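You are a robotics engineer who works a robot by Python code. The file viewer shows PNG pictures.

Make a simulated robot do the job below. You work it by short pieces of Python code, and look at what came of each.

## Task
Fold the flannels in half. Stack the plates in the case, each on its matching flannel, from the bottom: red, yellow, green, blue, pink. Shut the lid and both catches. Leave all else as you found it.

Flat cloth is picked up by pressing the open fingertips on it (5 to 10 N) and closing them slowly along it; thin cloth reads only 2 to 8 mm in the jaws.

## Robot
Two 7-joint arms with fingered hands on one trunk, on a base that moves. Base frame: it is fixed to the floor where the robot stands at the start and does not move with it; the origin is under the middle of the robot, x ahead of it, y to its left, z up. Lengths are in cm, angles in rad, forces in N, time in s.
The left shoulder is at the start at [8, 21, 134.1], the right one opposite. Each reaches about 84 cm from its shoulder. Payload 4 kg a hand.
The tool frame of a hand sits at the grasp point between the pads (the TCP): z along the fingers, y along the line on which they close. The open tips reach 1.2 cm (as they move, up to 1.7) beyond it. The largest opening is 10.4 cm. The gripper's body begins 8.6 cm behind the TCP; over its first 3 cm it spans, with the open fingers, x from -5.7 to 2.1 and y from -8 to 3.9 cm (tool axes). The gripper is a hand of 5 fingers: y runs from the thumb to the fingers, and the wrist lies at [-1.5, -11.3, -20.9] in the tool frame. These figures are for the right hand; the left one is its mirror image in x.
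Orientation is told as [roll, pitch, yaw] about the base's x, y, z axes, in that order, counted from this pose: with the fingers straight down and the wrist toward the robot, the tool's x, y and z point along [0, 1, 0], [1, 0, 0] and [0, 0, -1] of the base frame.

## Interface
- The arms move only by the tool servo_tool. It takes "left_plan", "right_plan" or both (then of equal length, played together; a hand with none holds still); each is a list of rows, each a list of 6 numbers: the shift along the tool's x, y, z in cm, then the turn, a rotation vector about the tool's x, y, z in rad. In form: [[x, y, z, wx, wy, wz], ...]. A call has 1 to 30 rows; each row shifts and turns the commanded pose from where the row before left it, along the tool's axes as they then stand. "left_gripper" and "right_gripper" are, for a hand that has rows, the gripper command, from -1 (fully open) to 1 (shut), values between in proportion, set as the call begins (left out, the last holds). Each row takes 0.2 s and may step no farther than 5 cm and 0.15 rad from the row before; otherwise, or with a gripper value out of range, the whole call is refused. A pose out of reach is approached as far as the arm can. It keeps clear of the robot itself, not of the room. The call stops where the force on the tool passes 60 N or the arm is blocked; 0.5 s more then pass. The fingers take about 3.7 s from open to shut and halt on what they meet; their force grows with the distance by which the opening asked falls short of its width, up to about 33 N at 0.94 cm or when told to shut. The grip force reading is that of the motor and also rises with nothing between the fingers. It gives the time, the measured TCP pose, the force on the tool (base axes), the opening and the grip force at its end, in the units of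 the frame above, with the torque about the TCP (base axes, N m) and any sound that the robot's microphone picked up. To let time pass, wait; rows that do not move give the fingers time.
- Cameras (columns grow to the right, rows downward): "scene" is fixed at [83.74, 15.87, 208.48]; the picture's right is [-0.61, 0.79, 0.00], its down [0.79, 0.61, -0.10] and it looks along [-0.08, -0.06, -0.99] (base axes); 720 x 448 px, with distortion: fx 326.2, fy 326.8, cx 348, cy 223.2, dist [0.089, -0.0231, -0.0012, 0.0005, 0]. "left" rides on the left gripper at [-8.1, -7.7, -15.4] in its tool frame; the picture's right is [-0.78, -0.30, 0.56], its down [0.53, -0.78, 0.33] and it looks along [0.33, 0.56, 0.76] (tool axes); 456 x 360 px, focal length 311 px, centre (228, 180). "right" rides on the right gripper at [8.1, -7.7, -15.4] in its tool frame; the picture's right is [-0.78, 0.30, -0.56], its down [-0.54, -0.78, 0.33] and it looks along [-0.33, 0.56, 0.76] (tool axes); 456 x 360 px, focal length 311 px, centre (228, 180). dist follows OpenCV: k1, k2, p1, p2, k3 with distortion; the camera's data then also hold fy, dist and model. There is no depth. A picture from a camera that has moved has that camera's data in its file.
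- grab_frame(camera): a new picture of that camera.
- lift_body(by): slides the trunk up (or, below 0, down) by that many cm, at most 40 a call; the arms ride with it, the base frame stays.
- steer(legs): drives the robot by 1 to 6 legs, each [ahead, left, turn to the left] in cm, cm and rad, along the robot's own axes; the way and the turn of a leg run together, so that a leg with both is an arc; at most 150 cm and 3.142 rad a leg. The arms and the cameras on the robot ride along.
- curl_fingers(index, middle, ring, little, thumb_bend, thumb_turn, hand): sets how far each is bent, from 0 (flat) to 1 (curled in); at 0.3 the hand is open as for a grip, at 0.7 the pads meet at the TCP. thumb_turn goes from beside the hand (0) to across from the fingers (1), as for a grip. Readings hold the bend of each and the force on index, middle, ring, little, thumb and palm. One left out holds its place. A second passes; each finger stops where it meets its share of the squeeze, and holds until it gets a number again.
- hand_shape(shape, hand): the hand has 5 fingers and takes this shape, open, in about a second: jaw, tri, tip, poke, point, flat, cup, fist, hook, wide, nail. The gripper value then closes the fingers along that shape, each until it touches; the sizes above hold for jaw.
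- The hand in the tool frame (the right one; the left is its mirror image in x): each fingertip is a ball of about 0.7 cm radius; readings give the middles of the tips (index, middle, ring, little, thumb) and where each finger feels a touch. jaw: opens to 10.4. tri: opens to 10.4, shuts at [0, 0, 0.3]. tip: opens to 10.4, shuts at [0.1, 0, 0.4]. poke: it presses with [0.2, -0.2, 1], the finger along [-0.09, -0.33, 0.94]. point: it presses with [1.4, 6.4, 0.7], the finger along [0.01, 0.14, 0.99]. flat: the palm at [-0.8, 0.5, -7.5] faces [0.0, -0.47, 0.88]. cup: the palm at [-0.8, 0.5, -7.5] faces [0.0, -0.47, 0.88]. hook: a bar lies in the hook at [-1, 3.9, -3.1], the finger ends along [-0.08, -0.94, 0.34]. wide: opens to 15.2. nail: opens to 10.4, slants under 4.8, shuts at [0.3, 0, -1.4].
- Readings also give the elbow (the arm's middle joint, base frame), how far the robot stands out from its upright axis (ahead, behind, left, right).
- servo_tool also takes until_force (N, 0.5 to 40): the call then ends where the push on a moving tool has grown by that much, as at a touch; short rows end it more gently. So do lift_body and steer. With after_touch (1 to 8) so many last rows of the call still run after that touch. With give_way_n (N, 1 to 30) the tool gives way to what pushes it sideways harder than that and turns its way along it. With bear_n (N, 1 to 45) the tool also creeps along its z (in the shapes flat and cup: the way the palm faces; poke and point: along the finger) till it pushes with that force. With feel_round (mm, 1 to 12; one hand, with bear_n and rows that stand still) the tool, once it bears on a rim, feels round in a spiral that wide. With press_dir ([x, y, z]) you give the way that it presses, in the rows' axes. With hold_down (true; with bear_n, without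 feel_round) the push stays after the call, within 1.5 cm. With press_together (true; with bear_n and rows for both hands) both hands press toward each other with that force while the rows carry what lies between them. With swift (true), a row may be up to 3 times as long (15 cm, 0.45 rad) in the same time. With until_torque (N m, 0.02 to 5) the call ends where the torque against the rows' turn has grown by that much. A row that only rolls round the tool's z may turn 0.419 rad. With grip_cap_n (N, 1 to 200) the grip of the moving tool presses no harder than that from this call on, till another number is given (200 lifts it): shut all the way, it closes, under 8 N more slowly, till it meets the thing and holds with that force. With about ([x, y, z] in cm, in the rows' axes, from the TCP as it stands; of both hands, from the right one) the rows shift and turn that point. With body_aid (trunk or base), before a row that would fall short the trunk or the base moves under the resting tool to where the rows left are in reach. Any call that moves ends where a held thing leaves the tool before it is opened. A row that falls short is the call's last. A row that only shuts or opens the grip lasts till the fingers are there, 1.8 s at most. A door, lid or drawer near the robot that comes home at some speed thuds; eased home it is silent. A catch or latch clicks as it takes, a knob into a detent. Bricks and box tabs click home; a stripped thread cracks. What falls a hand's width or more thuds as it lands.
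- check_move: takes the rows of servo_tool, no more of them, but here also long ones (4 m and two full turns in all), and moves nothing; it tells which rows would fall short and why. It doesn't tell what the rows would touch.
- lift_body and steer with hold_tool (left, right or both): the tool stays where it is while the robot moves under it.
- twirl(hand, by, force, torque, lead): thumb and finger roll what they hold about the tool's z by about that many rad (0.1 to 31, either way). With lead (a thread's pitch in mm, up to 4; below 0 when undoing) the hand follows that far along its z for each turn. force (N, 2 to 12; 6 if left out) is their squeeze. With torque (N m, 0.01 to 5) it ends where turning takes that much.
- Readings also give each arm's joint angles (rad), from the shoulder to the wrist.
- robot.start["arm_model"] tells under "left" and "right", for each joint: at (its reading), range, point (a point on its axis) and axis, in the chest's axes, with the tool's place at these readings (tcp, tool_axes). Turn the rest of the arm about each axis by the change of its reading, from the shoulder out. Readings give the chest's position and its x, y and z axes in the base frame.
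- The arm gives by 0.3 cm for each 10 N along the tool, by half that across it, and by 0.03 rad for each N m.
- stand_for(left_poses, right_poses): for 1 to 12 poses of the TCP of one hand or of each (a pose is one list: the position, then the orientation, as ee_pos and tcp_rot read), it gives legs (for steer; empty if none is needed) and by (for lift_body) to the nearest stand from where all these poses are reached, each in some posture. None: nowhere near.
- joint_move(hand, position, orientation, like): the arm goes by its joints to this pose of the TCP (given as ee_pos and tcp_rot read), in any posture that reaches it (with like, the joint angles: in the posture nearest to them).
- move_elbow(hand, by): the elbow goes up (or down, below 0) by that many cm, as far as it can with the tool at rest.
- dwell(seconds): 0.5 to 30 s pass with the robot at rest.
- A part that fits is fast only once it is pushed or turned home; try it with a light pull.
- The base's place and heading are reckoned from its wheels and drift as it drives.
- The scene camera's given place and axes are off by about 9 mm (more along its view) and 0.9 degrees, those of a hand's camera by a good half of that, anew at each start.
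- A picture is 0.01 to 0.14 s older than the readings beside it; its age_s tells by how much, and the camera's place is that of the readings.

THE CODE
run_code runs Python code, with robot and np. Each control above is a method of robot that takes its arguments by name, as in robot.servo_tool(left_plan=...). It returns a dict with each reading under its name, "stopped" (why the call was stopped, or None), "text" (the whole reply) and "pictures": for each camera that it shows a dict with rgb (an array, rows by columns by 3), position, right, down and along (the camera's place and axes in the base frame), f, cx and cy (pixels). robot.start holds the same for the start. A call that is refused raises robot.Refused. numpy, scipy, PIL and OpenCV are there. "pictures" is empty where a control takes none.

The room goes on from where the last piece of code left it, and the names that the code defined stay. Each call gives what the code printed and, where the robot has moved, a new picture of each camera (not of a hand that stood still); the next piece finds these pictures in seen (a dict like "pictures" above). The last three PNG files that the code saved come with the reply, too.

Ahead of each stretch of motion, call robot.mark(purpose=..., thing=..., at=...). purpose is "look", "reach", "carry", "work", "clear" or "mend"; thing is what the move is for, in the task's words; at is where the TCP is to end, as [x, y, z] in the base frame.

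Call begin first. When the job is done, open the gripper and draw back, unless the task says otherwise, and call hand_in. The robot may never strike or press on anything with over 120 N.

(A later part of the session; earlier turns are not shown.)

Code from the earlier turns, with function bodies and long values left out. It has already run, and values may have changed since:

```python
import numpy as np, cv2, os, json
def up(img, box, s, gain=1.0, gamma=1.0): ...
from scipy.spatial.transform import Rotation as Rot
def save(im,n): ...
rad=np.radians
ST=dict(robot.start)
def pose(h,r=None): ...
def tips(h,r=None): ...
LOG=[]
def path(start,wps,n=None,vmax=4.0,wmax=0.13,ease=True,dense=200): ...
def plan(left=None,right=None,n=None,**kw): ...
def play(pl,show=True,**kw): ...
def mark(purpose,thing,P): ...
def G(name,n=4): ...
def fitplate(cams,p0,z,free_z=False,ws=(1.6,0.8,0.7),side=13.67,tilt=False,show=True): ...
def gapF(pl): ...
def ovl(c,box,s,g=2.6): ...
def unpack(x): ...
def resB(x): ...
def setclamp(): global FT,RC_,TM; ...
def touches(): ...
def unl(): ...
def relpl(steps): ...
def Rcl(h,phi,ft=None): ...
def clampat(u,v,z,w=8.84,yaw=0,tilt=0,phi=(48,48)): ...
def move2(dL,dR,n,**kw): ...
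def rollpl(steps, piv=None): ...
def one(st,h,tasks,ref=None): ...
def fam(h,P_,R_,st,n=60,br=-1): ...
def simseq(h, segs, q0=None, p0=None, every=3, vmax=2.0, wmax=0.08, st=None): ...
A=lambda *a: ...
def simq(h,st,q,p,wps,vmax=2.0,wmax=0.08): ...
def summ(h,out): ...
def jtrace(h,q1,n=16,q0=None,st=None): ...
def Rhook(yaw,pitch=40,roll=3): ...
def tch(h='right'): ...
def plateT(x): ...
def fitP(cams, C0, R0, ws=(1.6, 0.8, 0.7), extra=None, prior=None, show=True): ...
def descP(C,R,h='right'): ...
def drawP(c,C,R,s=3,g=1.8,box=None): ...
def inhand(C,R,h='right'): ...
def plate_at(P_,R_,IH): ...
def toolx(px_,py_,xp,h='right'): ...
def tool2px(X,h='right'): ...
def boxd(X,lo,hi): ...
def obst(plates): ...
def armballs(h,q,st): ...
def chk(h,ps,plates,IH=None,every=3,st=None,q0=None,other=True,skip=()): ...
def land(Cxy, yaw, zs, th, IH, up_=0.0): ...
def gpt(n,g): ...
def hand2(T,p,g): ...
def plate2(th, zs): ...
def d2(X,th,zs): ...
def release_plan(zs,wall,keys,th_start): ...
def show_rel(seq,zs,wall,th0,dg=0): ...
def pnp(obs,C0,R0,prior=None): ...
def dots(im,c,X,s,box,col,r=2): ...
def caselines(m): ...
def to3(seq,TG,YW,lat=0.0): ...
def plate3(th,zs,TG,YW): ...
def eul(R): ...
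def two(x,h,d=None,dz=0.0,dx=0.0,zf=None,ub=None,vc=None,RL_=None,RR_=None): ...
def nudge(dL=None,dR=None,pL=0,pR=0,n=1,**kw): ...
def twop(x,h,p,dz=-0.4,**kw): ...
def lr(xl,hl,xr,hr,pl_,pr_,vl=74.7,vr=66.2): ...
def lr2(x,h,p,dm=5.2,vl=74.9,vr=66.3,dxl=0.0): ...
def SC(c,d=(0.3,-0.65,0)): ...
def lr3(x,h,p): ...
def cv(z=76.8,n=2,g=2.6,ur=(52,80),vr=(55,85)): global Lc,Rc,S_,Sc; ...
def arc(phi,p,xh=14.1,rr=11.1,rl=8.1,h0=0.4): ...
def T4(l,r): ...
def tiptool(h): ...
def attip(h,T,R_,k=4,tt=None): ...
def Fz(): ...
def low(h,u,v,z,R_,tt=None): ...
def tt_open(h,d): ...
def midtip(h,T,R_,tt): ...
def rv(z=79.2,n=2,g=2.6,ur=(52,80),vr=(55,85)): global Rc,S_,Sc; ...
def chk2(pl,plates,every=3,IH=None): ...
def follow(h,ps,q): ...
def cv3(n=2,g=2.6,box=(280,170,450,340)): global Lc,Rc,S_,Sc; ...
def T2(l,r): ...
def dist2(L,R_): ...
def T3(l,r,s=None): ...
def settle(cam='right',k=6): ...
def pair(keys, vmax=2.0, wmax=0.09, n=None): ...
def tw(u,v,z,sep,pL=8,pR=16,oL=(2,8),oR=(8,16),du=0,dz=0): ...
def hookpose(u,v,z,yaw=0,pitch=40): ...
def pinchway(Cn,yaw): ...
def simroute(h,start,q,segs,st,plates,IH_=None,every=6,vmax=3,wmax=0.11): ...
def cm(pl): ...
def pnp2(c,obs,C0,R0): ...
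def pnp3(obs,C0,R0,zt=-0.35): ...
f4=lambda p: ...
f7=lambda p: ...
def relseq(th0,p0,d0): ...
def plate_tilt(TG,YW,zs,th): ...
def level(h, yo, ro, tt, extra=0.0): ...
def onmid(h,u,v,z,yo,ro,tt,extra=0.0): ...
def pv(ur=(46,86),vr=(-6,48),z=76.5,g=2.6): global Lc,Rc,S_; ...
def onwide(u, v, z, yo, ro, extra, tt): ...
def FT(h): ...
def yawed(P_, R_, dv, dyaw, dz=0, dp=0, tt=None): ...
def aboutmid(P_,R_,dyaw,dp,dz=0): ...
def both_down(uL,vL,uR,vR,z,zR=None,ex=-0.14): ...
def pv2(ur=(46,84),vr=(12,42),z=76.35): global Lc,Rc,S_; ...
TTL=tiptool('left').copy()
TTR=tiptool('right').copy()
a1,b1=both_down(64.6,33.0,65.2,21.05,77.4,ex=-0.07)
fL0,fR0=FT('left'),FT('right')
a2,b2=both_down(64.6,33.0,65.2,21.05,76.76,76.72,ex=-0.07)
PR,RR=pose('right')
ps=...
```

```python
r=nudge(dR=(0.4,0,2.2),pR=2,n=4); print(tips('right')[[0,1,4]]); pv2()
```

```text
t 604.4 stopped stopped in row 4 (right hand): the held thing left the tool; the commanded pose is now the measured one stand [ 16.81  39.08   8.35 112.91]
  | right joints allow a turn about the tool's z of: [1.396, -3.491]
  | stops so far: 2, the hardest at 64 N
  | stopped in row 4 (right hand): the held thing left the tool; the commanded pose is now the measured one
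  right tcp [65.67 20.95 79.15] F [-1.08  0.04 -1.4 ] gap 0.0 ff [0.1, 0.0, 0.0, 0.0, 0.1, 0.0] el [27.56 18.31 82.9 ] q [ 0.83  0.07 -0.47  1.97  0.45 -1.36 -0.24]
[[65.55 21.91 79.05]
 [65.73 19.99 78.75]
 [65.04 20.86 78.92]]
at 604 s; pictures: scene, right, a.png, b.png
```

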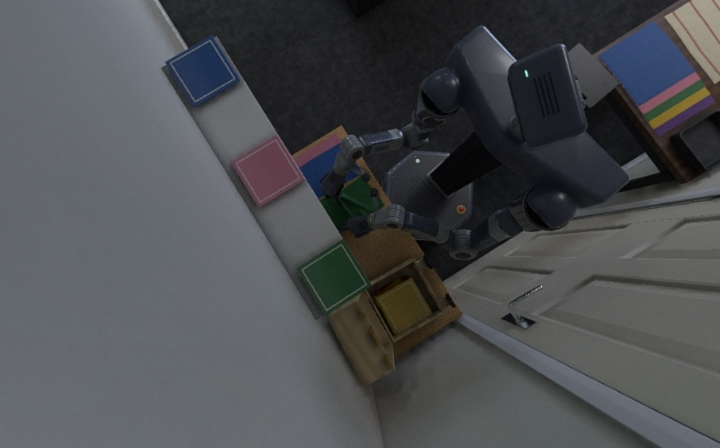

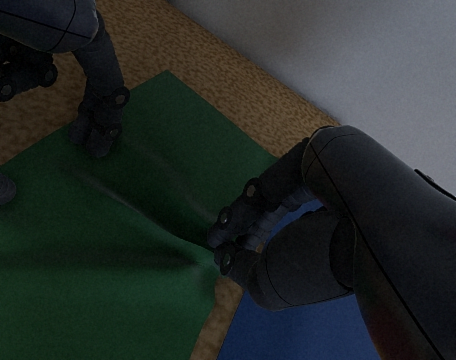

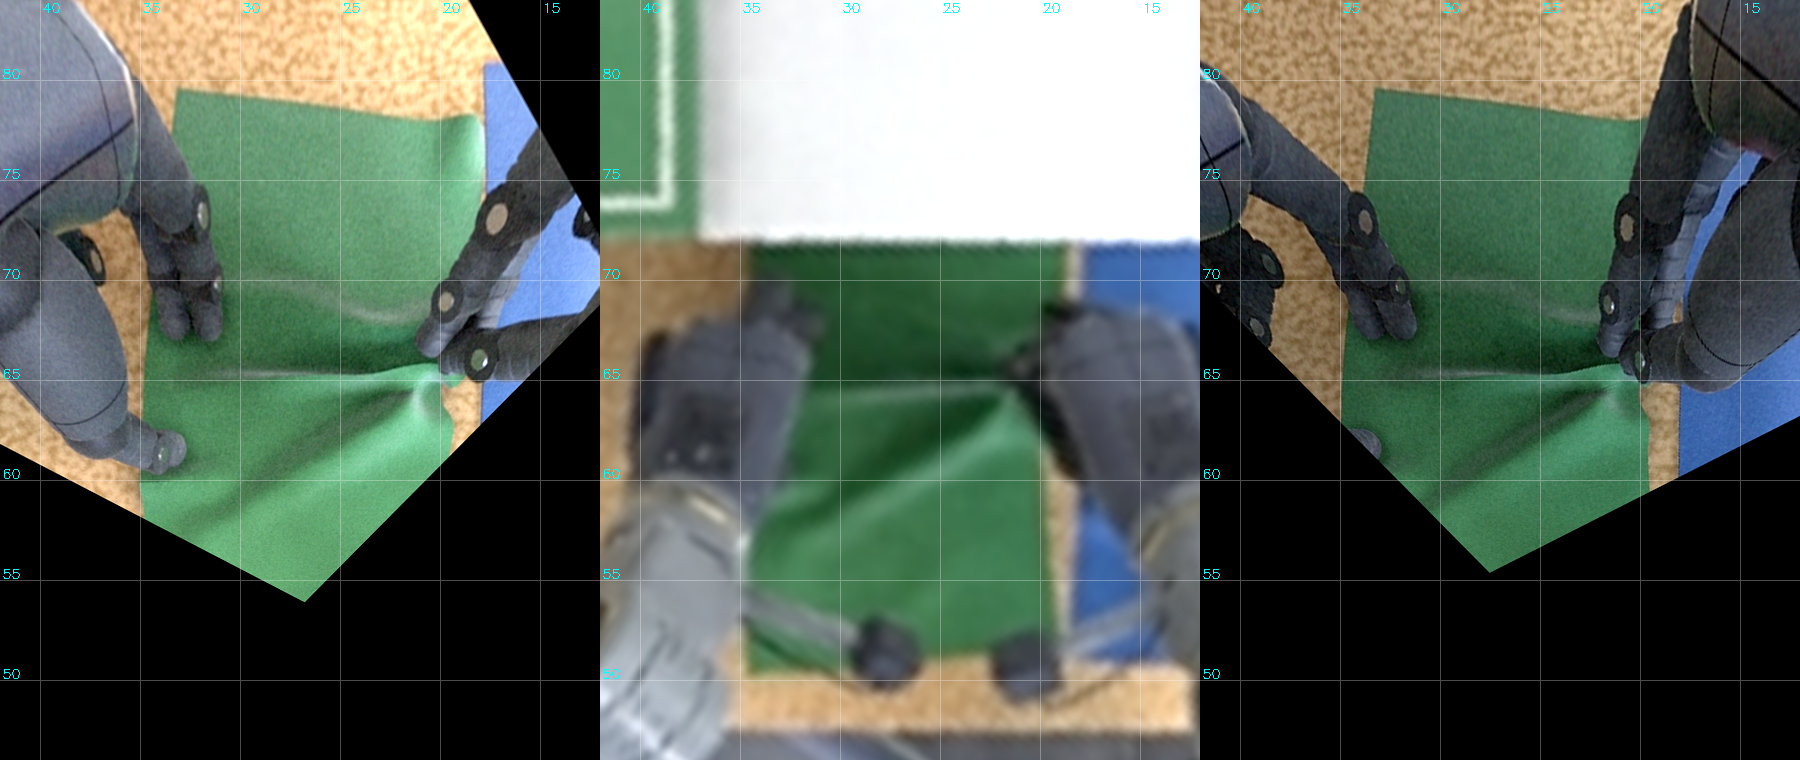

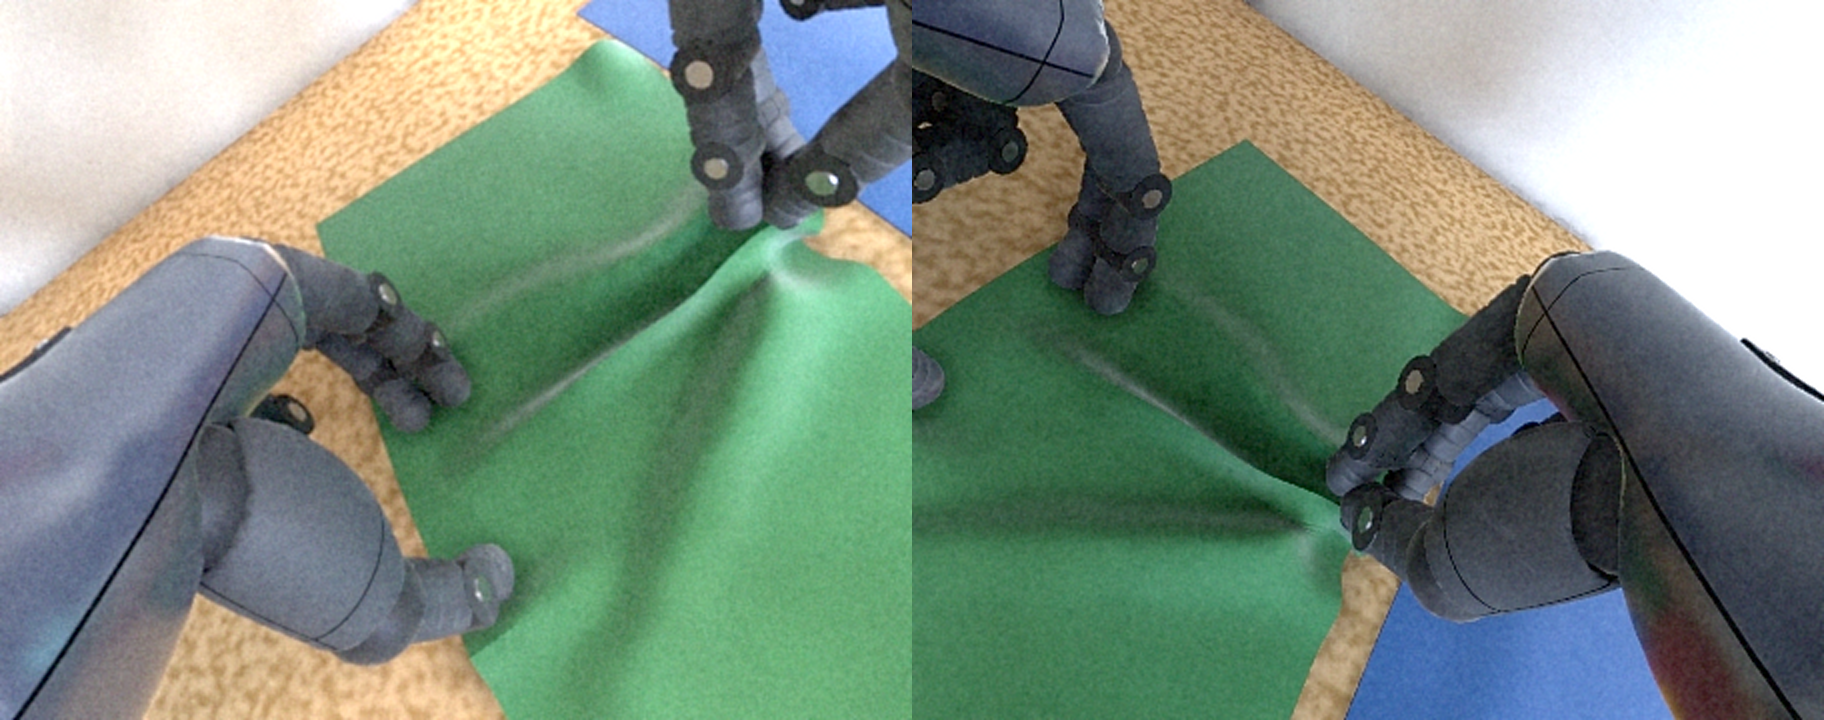

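```python
mark('mend','green flannel',A(64.7,21.3,77.3))
b1=onmid('right',64.7,21.3,78.6,10,12,TTR,-0.05)
r=play(plan(right=[b1],n=9),show=False,right_gripper=0.1,grip_cap_n=200); print(tips('right')[[0,1,4]])
TTR=tiptool('right').copy()
b1=onmid('right',64.7,21.3,77.5,10,12,TTR,-0.05); b2=onmid('right',64.7,21.3,76.72,10,12,TTR,-0.05)
print(dist2(pose('left'),b2))
r=play(plan(right=[b1],n=2),show=False); fR0=FT('right')
r=play(plan(right=[b2],n=3),show=False); print(FT('left')-fL0,FT('right')-fR0); print(tips('left')[[0,1,4]],tips('right')[[0,1,4]])
pv2()
```

```text
[[67.46 22.71 78.92]
 [67.96 21.12 78.57]
 [61.61 20.64 78.73]]
(np.float64(1.3169282589643831), np.float64(45.95908725504924))
[ 1.36  0.06  0.9   0.12  0.21 -0.21] [-0.11 -0.89  5.4   0.03  0.29  0.14]
[[67.28 31.68 77.24]
 [67.55 33.27 76.97]
 [61.62 33.53 76.97]] [[67.51 22.71 77.34]
 [68.01 21.12 76.99]
 [61.6  20.93 77.  ]]
at 608 s; pictures: scene, right, a.png, b.png
```

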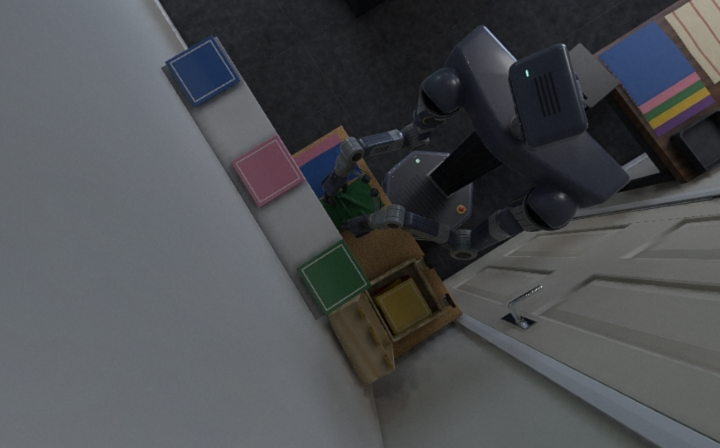

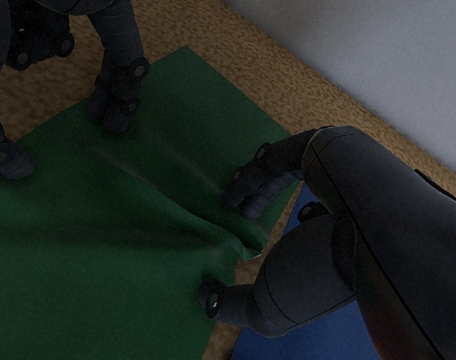

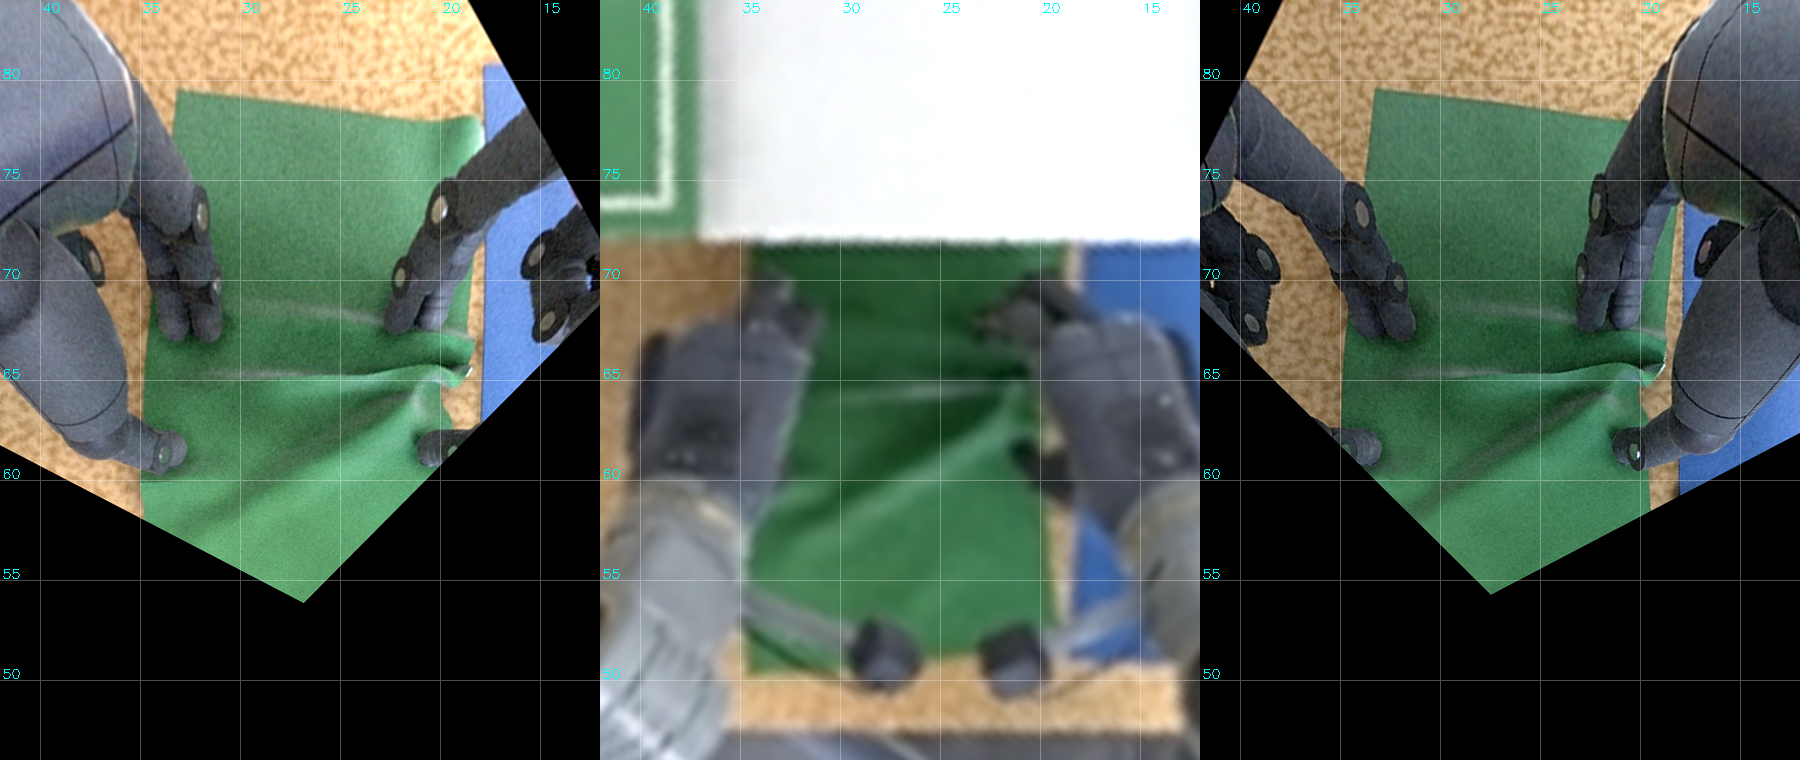

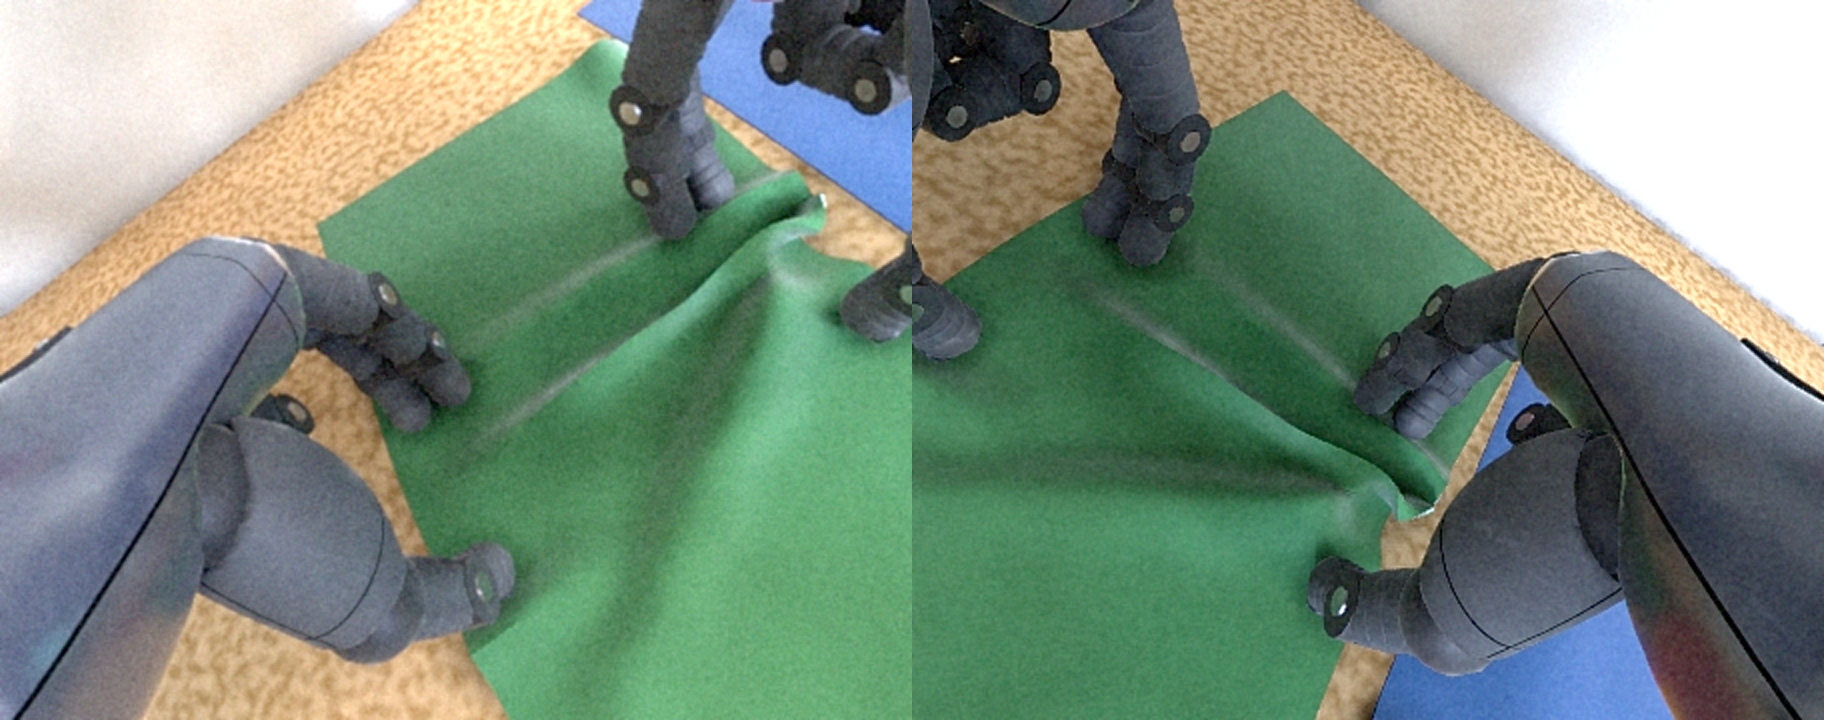

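```python
mark('work','green flannel',A(64.7,27,77.3))
r=nudge(dL=(0,0,-0.22),n=1,show=False); print(FT('left')-fL0)
def feed(h,ds,pp):
    P_,R_=pose(h); return [(P_+A(0,0,-d),R_@Rot.from_rotvec([-rad(p),0,0]).as_matrix()) for d,p in zip(ds,pp)]
r=play({'left':feed('left',[.03,.06,.09,.12,.14],[.2,.5,.9,1.2,1.4]),'right':feed('right',[.02,.04,.06,.08,.1],[.1,.2,.4,.6,.8])},left_gripper=0.6,right_gripper=0.6,grip_cap_n=14)
print(FT('left')-fL0,FT('right')-fR0); print(tips('left')[[0,1,4]],tips('right')[[0,1,4]]); pv2()
```

```text
[ 0.    0.    3.2  -0.01  0.14 -0.19]
t 610.6 stopped None stand [ 16.82  39.08   8.35 112.93]
  | left joints allow a turn about the tool's z of: [2.618, -2.443]
  | right joints allow a turn about the tool's z of: [1.571, -3.316]
  | stops so far: 2, the hardest at 64 N
  left tcp [64.74 33.08 77.19] F [ 2.38 -1.91  5.4 ] gap 1.52 ff [0.1, 0.0, 0.1, 0.1, 0.1, 0.0] el [35.53 62.74 86.3 ] q [-0.11  0.52 -0.84  1.52  0.08 -1.2   0.78]
  right tcp [64.85 21.24 77.21] F [ 2.69 -0.1   4.  ] gap 1.6 ff [0.0, 0.1, 0.0, 0.0, 0.0, 0.1] el [26.94 18.83 82.9 ] q [ 0.83  0.05 -0.46  1.93  0.45 -1.36 -0.27]
[ 2.95 -0.54  3.9   0.22 -0.02 -0.06] [ 2.58 -0.99  2.5   0.18 -0.05 -0.15]
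[[65.7  32.1  77.09]
 [66.03 33.71 76.9 ]
 [63.79 33.16 77.  ]] [[65.65 22.26 77.21]
 [66.1  20.72 76.92]
 [63.97 21.19 77.09]]
at 611 s; pictures: scene, right, left, a.png, b.png
```

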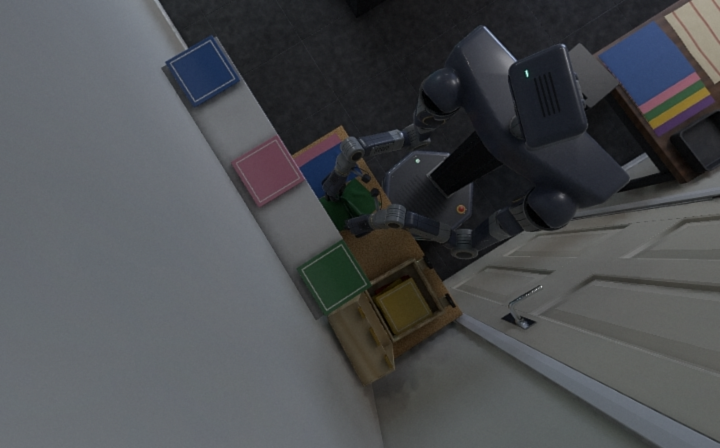

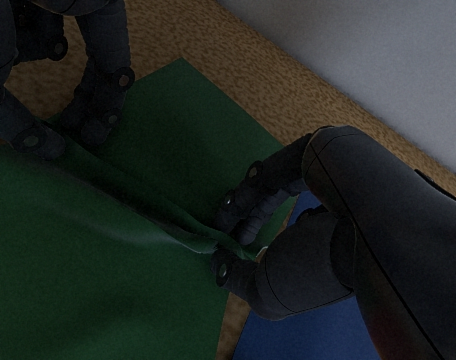

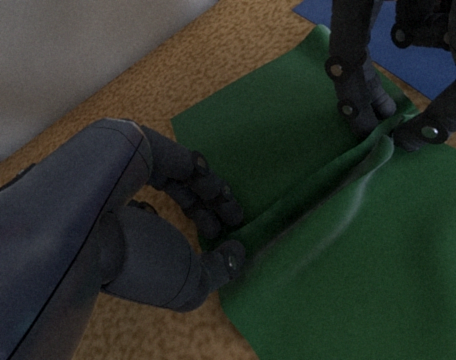

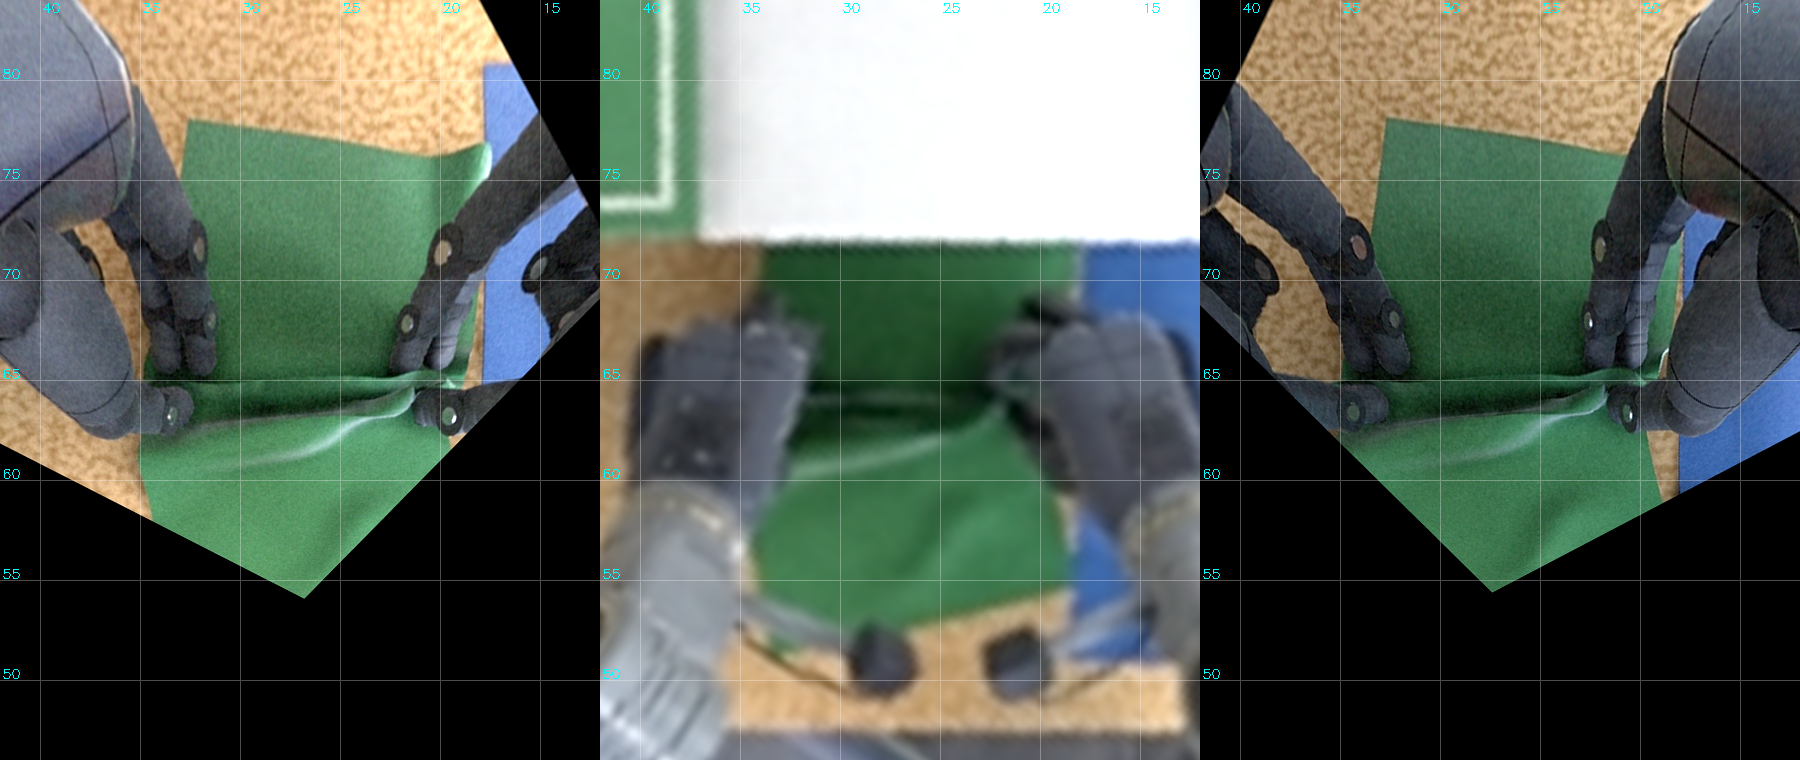

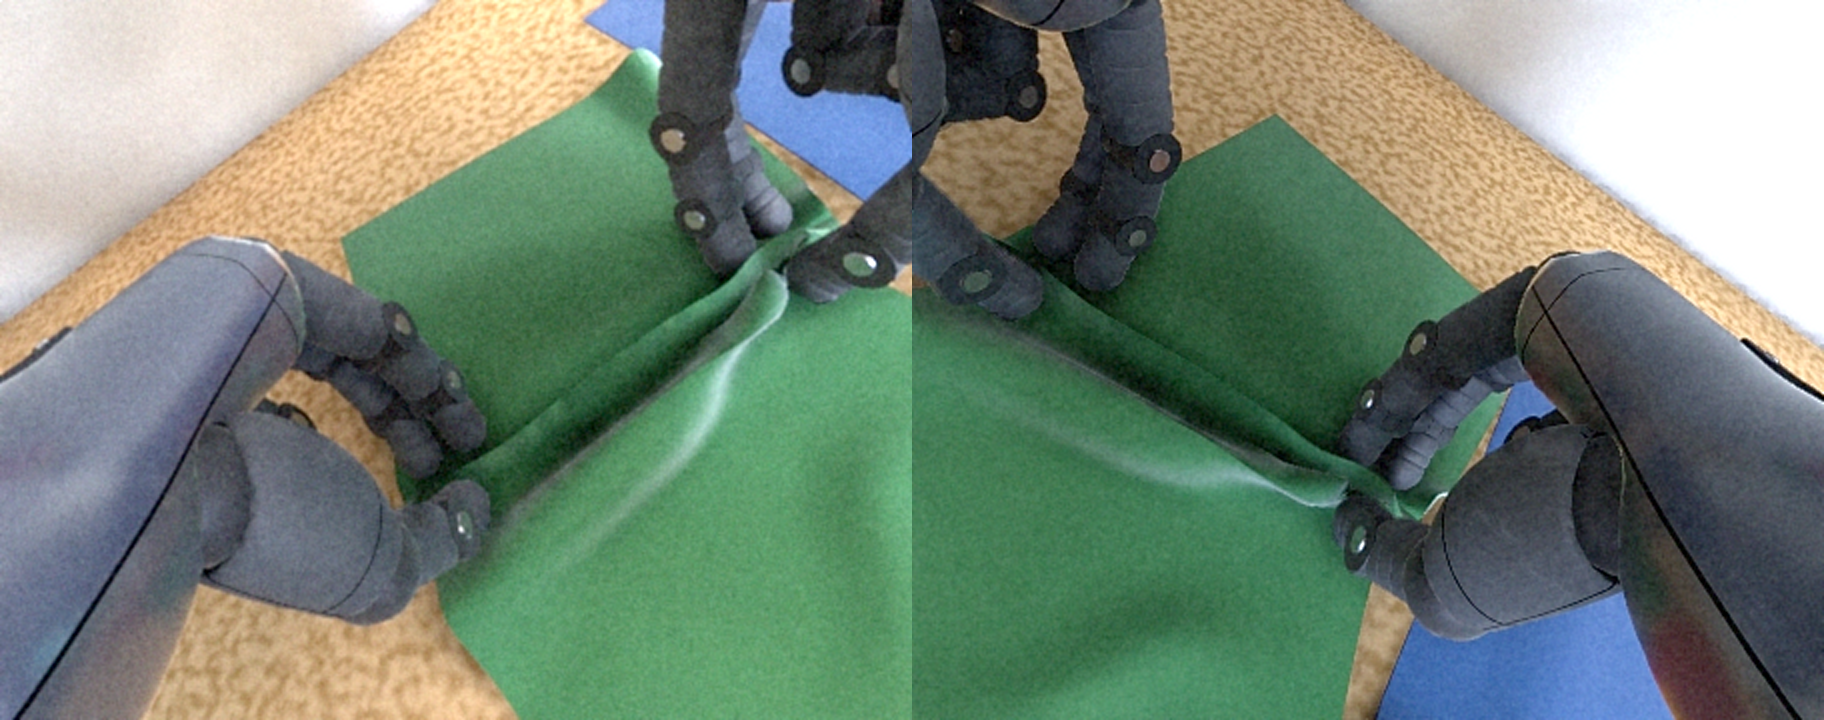

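```python
Rc=G('right',8);Lc=G('left',8)
save(np.vstack([np.hstack([up(Lc['rgb'],(180,190,290,300),7,3.2,0.75),up(Lc['rgb'],(340,70,450,180),7,3.2,0.75)]),np.hstack([up(Rc['rgb'],(0,85,110,195),7,3.6,0.75),up(Rc['rgb'],(175,185,285,295),7,3.6,0.75)])]),'a.png')
```

```text
at 611 s; pictures: a.png
```

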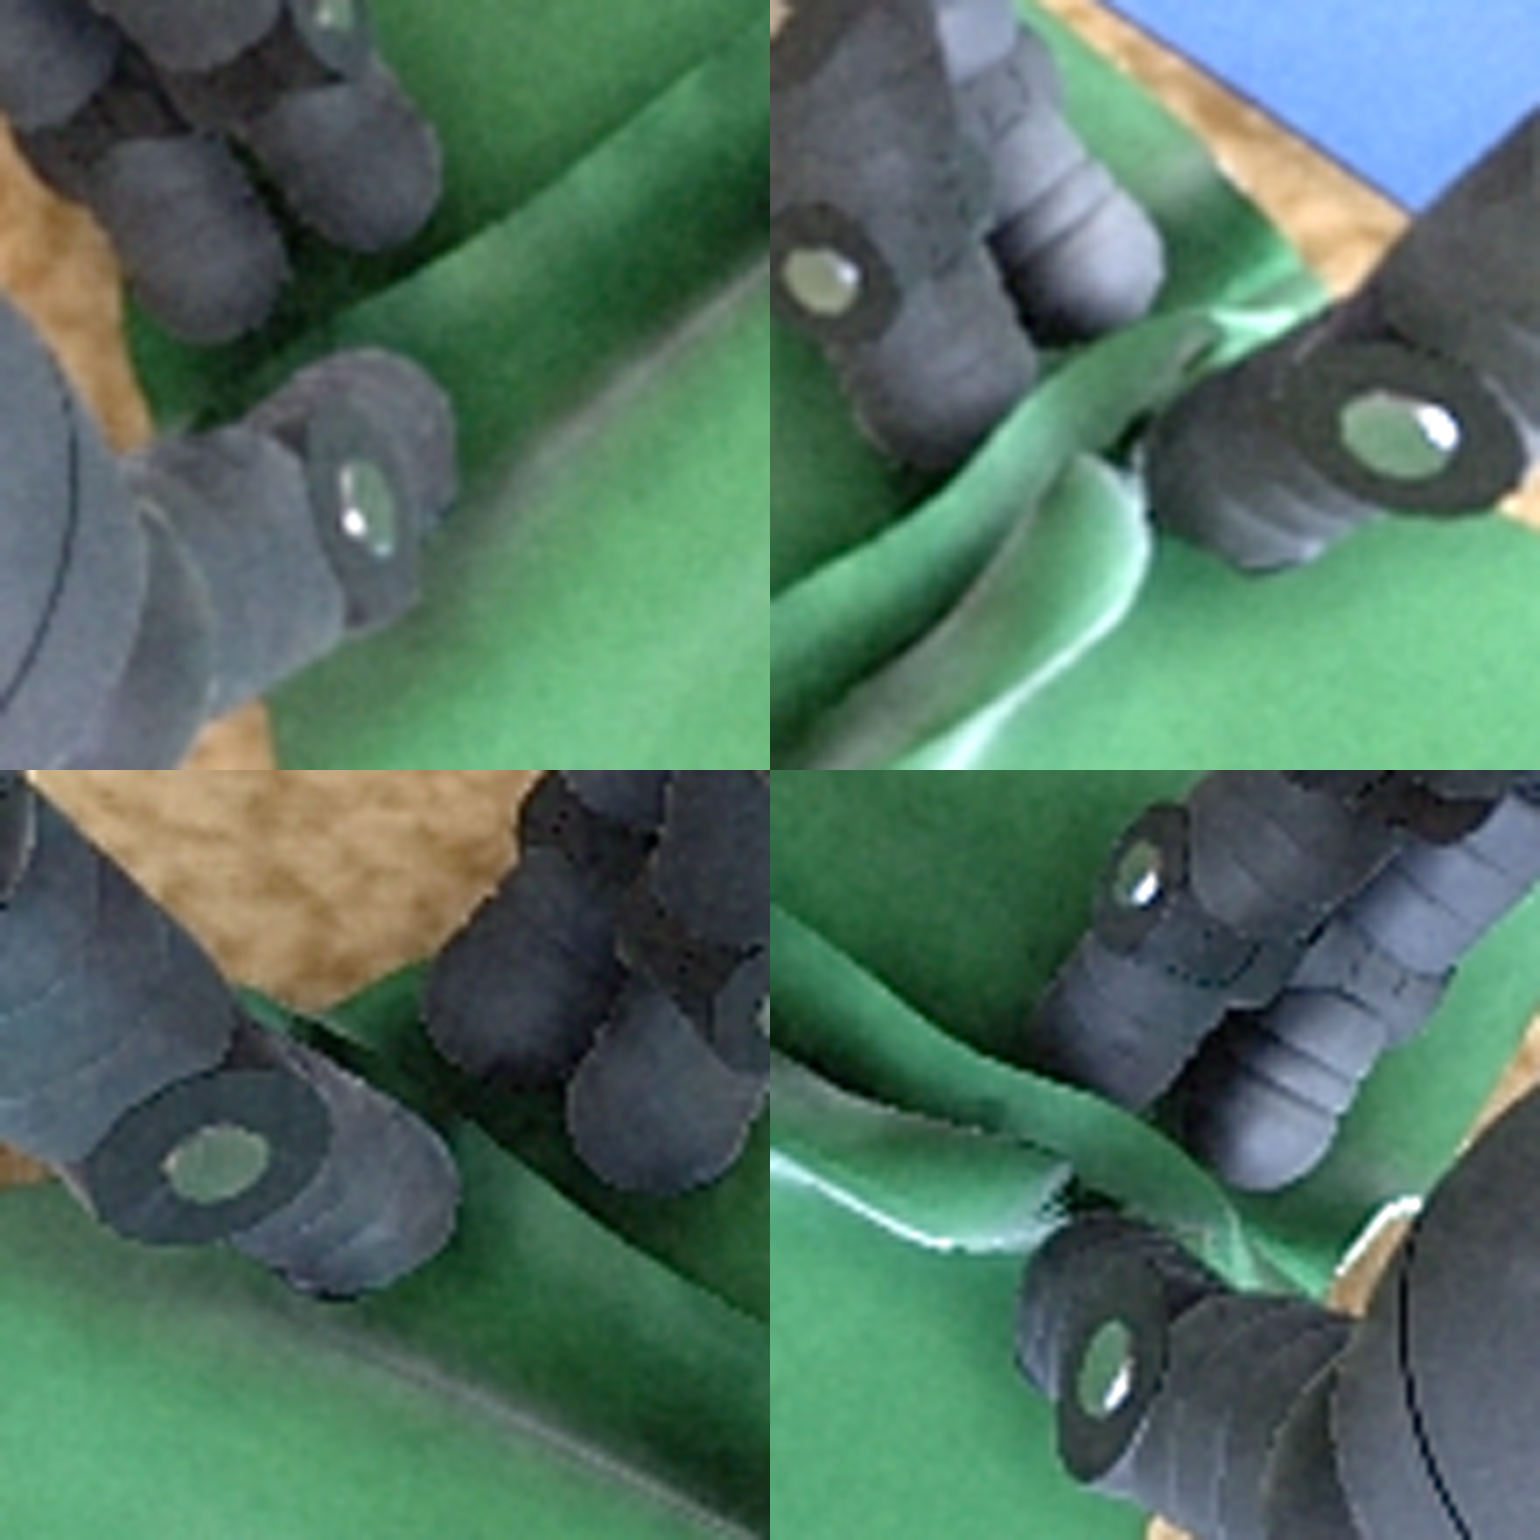

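```python
PL,RL=pose('left'); PR,RR=pose('right')
a1=onmid('left',64.65,32.8,78.3,11,13,TTL,-0.05)
n=8
Ls=path((PL,RL),[(PL+A(0,0,0.9),RL),a1],n=4,vmax=1); Ls=Ls+[Ls[-1]]*(n-len(Ls))
# the left lifts before it opens
r=play({'left':[(PL+A(0,0,0.8),RL)],'right':feed('right',[0.0],[0.2])},right_gripper=1.0,grip_cap_n=14,show=False)
pl={'left':path(pose('left'),[a1],n=7),'right':feed('right',[0.0]*7,np.linspace(0.2,1.5,7))}
print(dist2(pl['left'][-1],pl['right'][-1]))
r=play(pl,left_gripper=0.0,right_gripper=1.0); print(FT('right')-fR0); print(tips('left')[[0,1,4]],tips('right')[[0,1,4]],ST['right_finger_force']); pv2()
```

```text
(np.float64(2.209697842853651), np.float64(46.38897939274952))
t 615.0 stopped None stand [ 16.81  39.08   8.35 112.92]
  | left joints allow a turn about the tool's z of: [2.618, -2.269]
  | right joints allow a turn about the tool's z of: [1.571, -3.491]
  | stops so far: 2, the hardest at 64 N
  left tcp [64.73 32.88 78.8 ] F [ 0.78 -3.65 -1.1 ] gap 5.07 ff [0.0, 0.1, 0.0, 0.0, 0.0, 0.0] el [36.6  62.71 86.8 ] q [-0.12  0.56 -0.82  1.54  0.16 -1.25  0.74]
  right tcp [64.96 21.28 77.45] F [1.2 1.7 4.3] gap 0.44 ff [0.0, 0.1, 0.0, 0.0, 0.0, 0.1] el [26.45 19.28 82.9 ] q [ 0.83  0.02 -0.46  1.95  0.45 -1.33 -0.29]
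[ 1.09  0.81  2.8   0.19 -0.06 -0.23]
[[67.77 31.3  78.77]
 [68.19 33.1  78.35]
 [61.38 33.35 78.36]] [[65.41 22.48 77.34]
 [65.82 20.66 76.85]
 [64.03 21.26 77.16]] 14.1
at 615 s; pictures: scene, right, left, a.png, b.png
```

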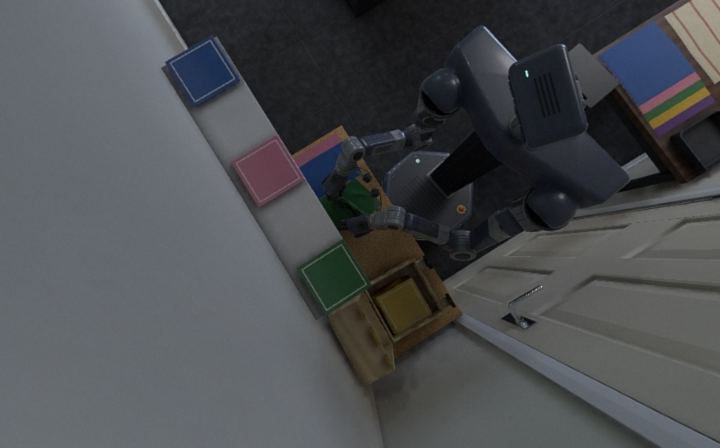

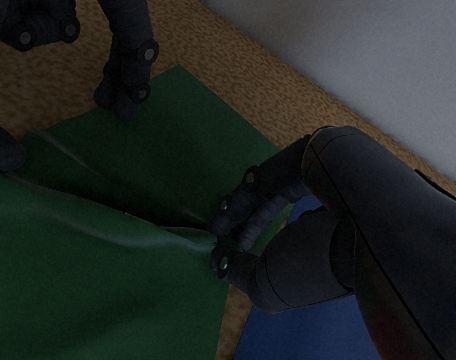

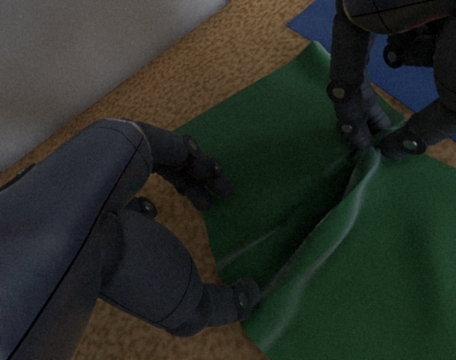

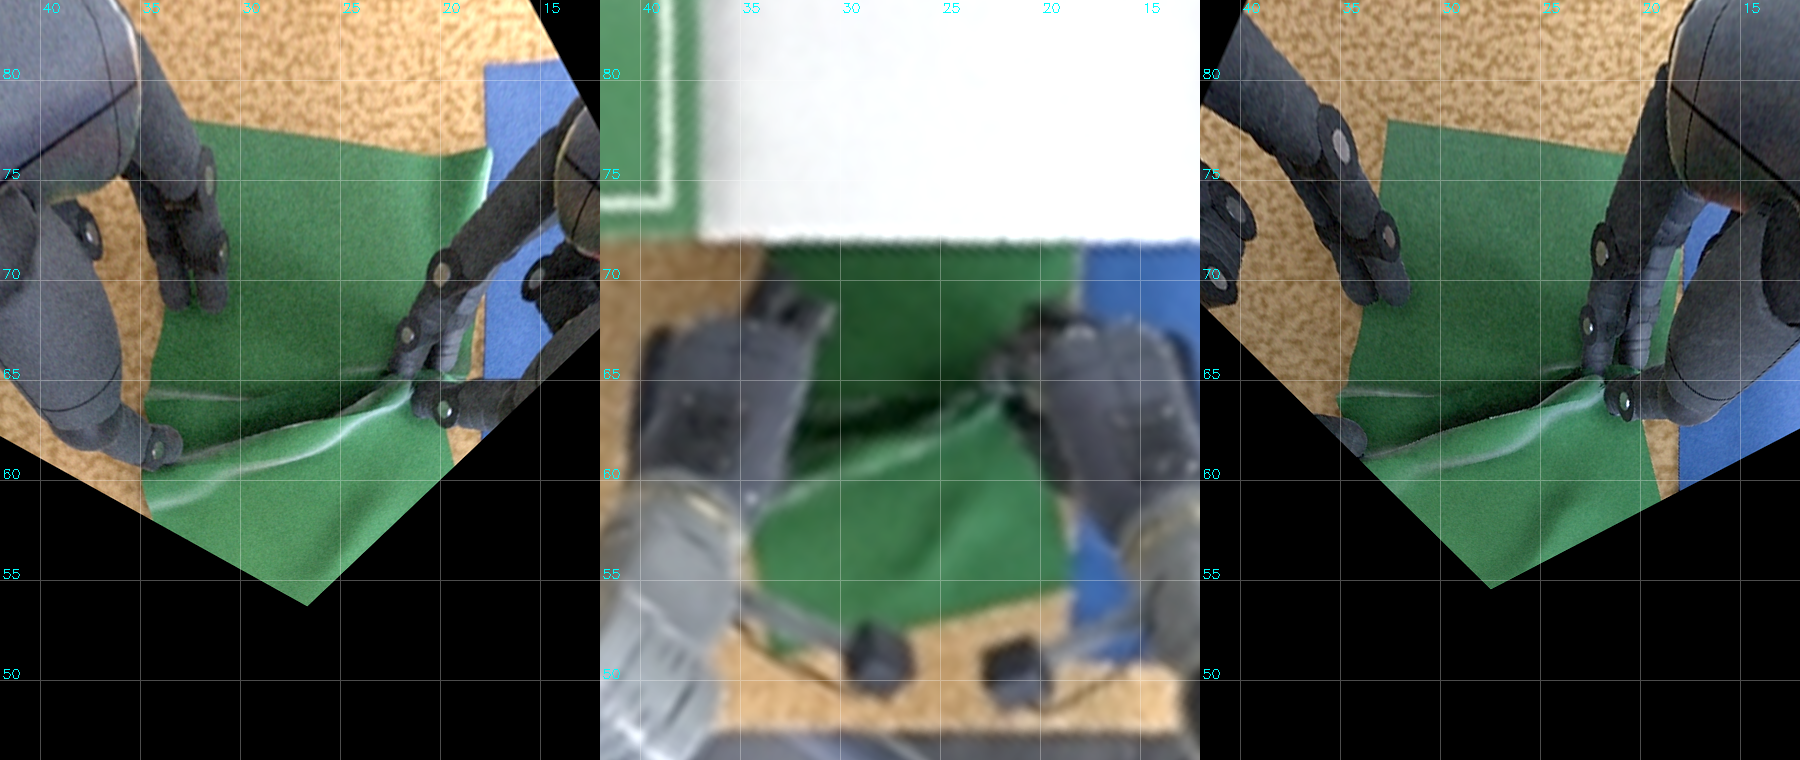

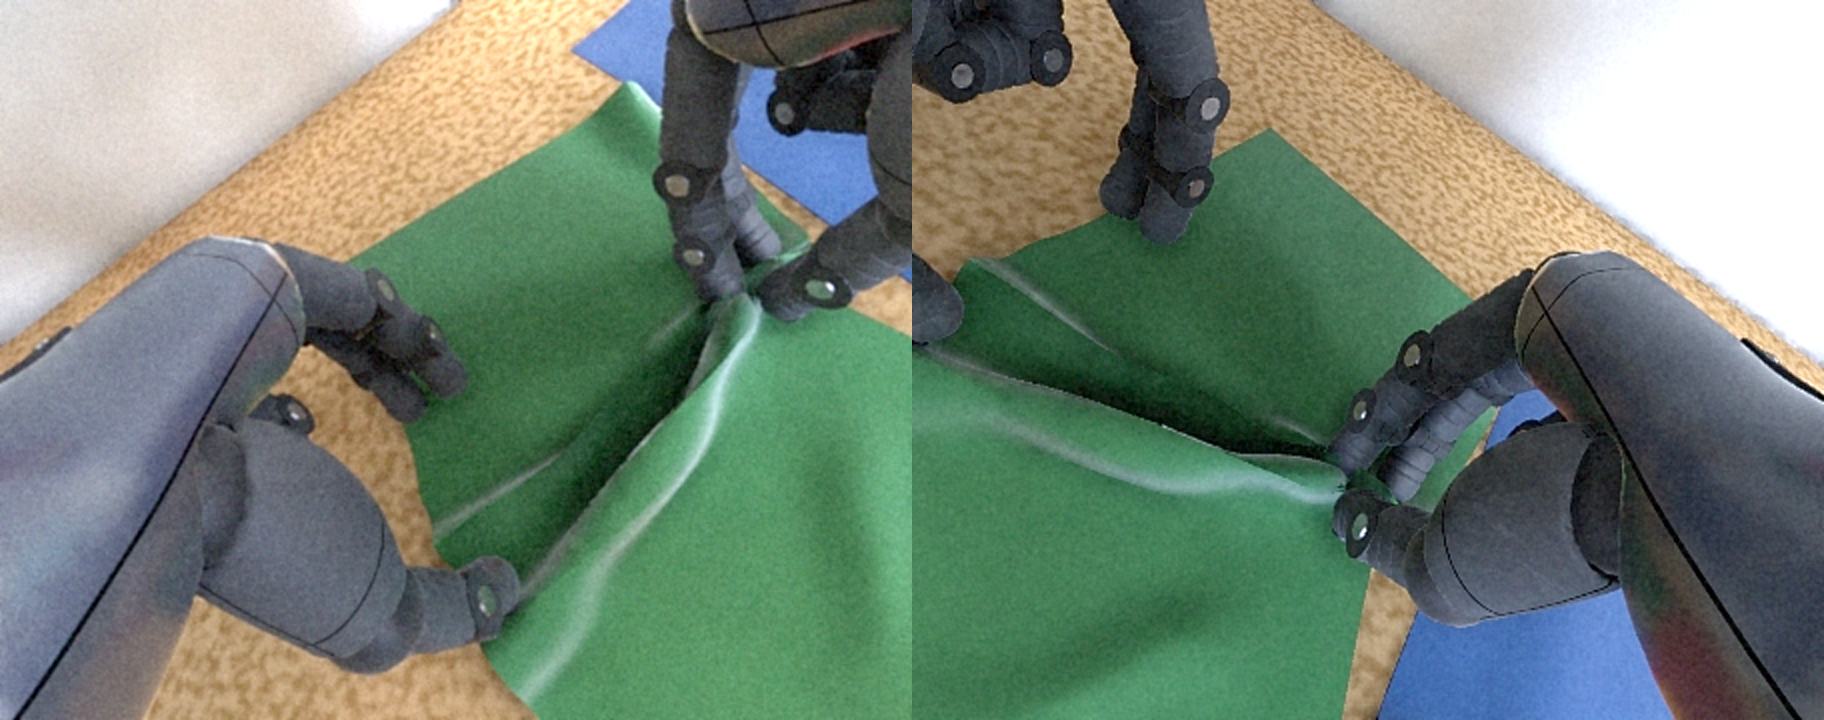

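```python
TTL=tiptool('left').copy()
a0=onmid('left',63.65,32.75,78.5,11,13,TTL,-0.03); a1=onmid('left',63.65,32.75,77.6,11,13,TTL,-0.03); a2=onmid('left',63.65,32.75,76.66,11,13,TTL,-0.03)
print(dist2(a2,pose('right')))
r=play(plan(left=[(a0[0]+A(0.7,0,0.4),a0[1]),a0,a1],vmax=1),show=False); fL0=FT('left')
r=play(plan(left=[a2],n=3),show=False); print(FT('left')-fL0); print(tips('left')[[0,1,4]])
pv2()
```

```text
(np.float64(1.7448261042045443), np.float64(46.37170436102726))
[-1.25  0.83  4.4   0.09 -0.14  0.05]
[[66.8  31.28 77.33]
 [67.22 33.09 76.92]
 [60.42 33.33 76.91]]
at 617 s; pictures: scene, left, a.png, b.png
```

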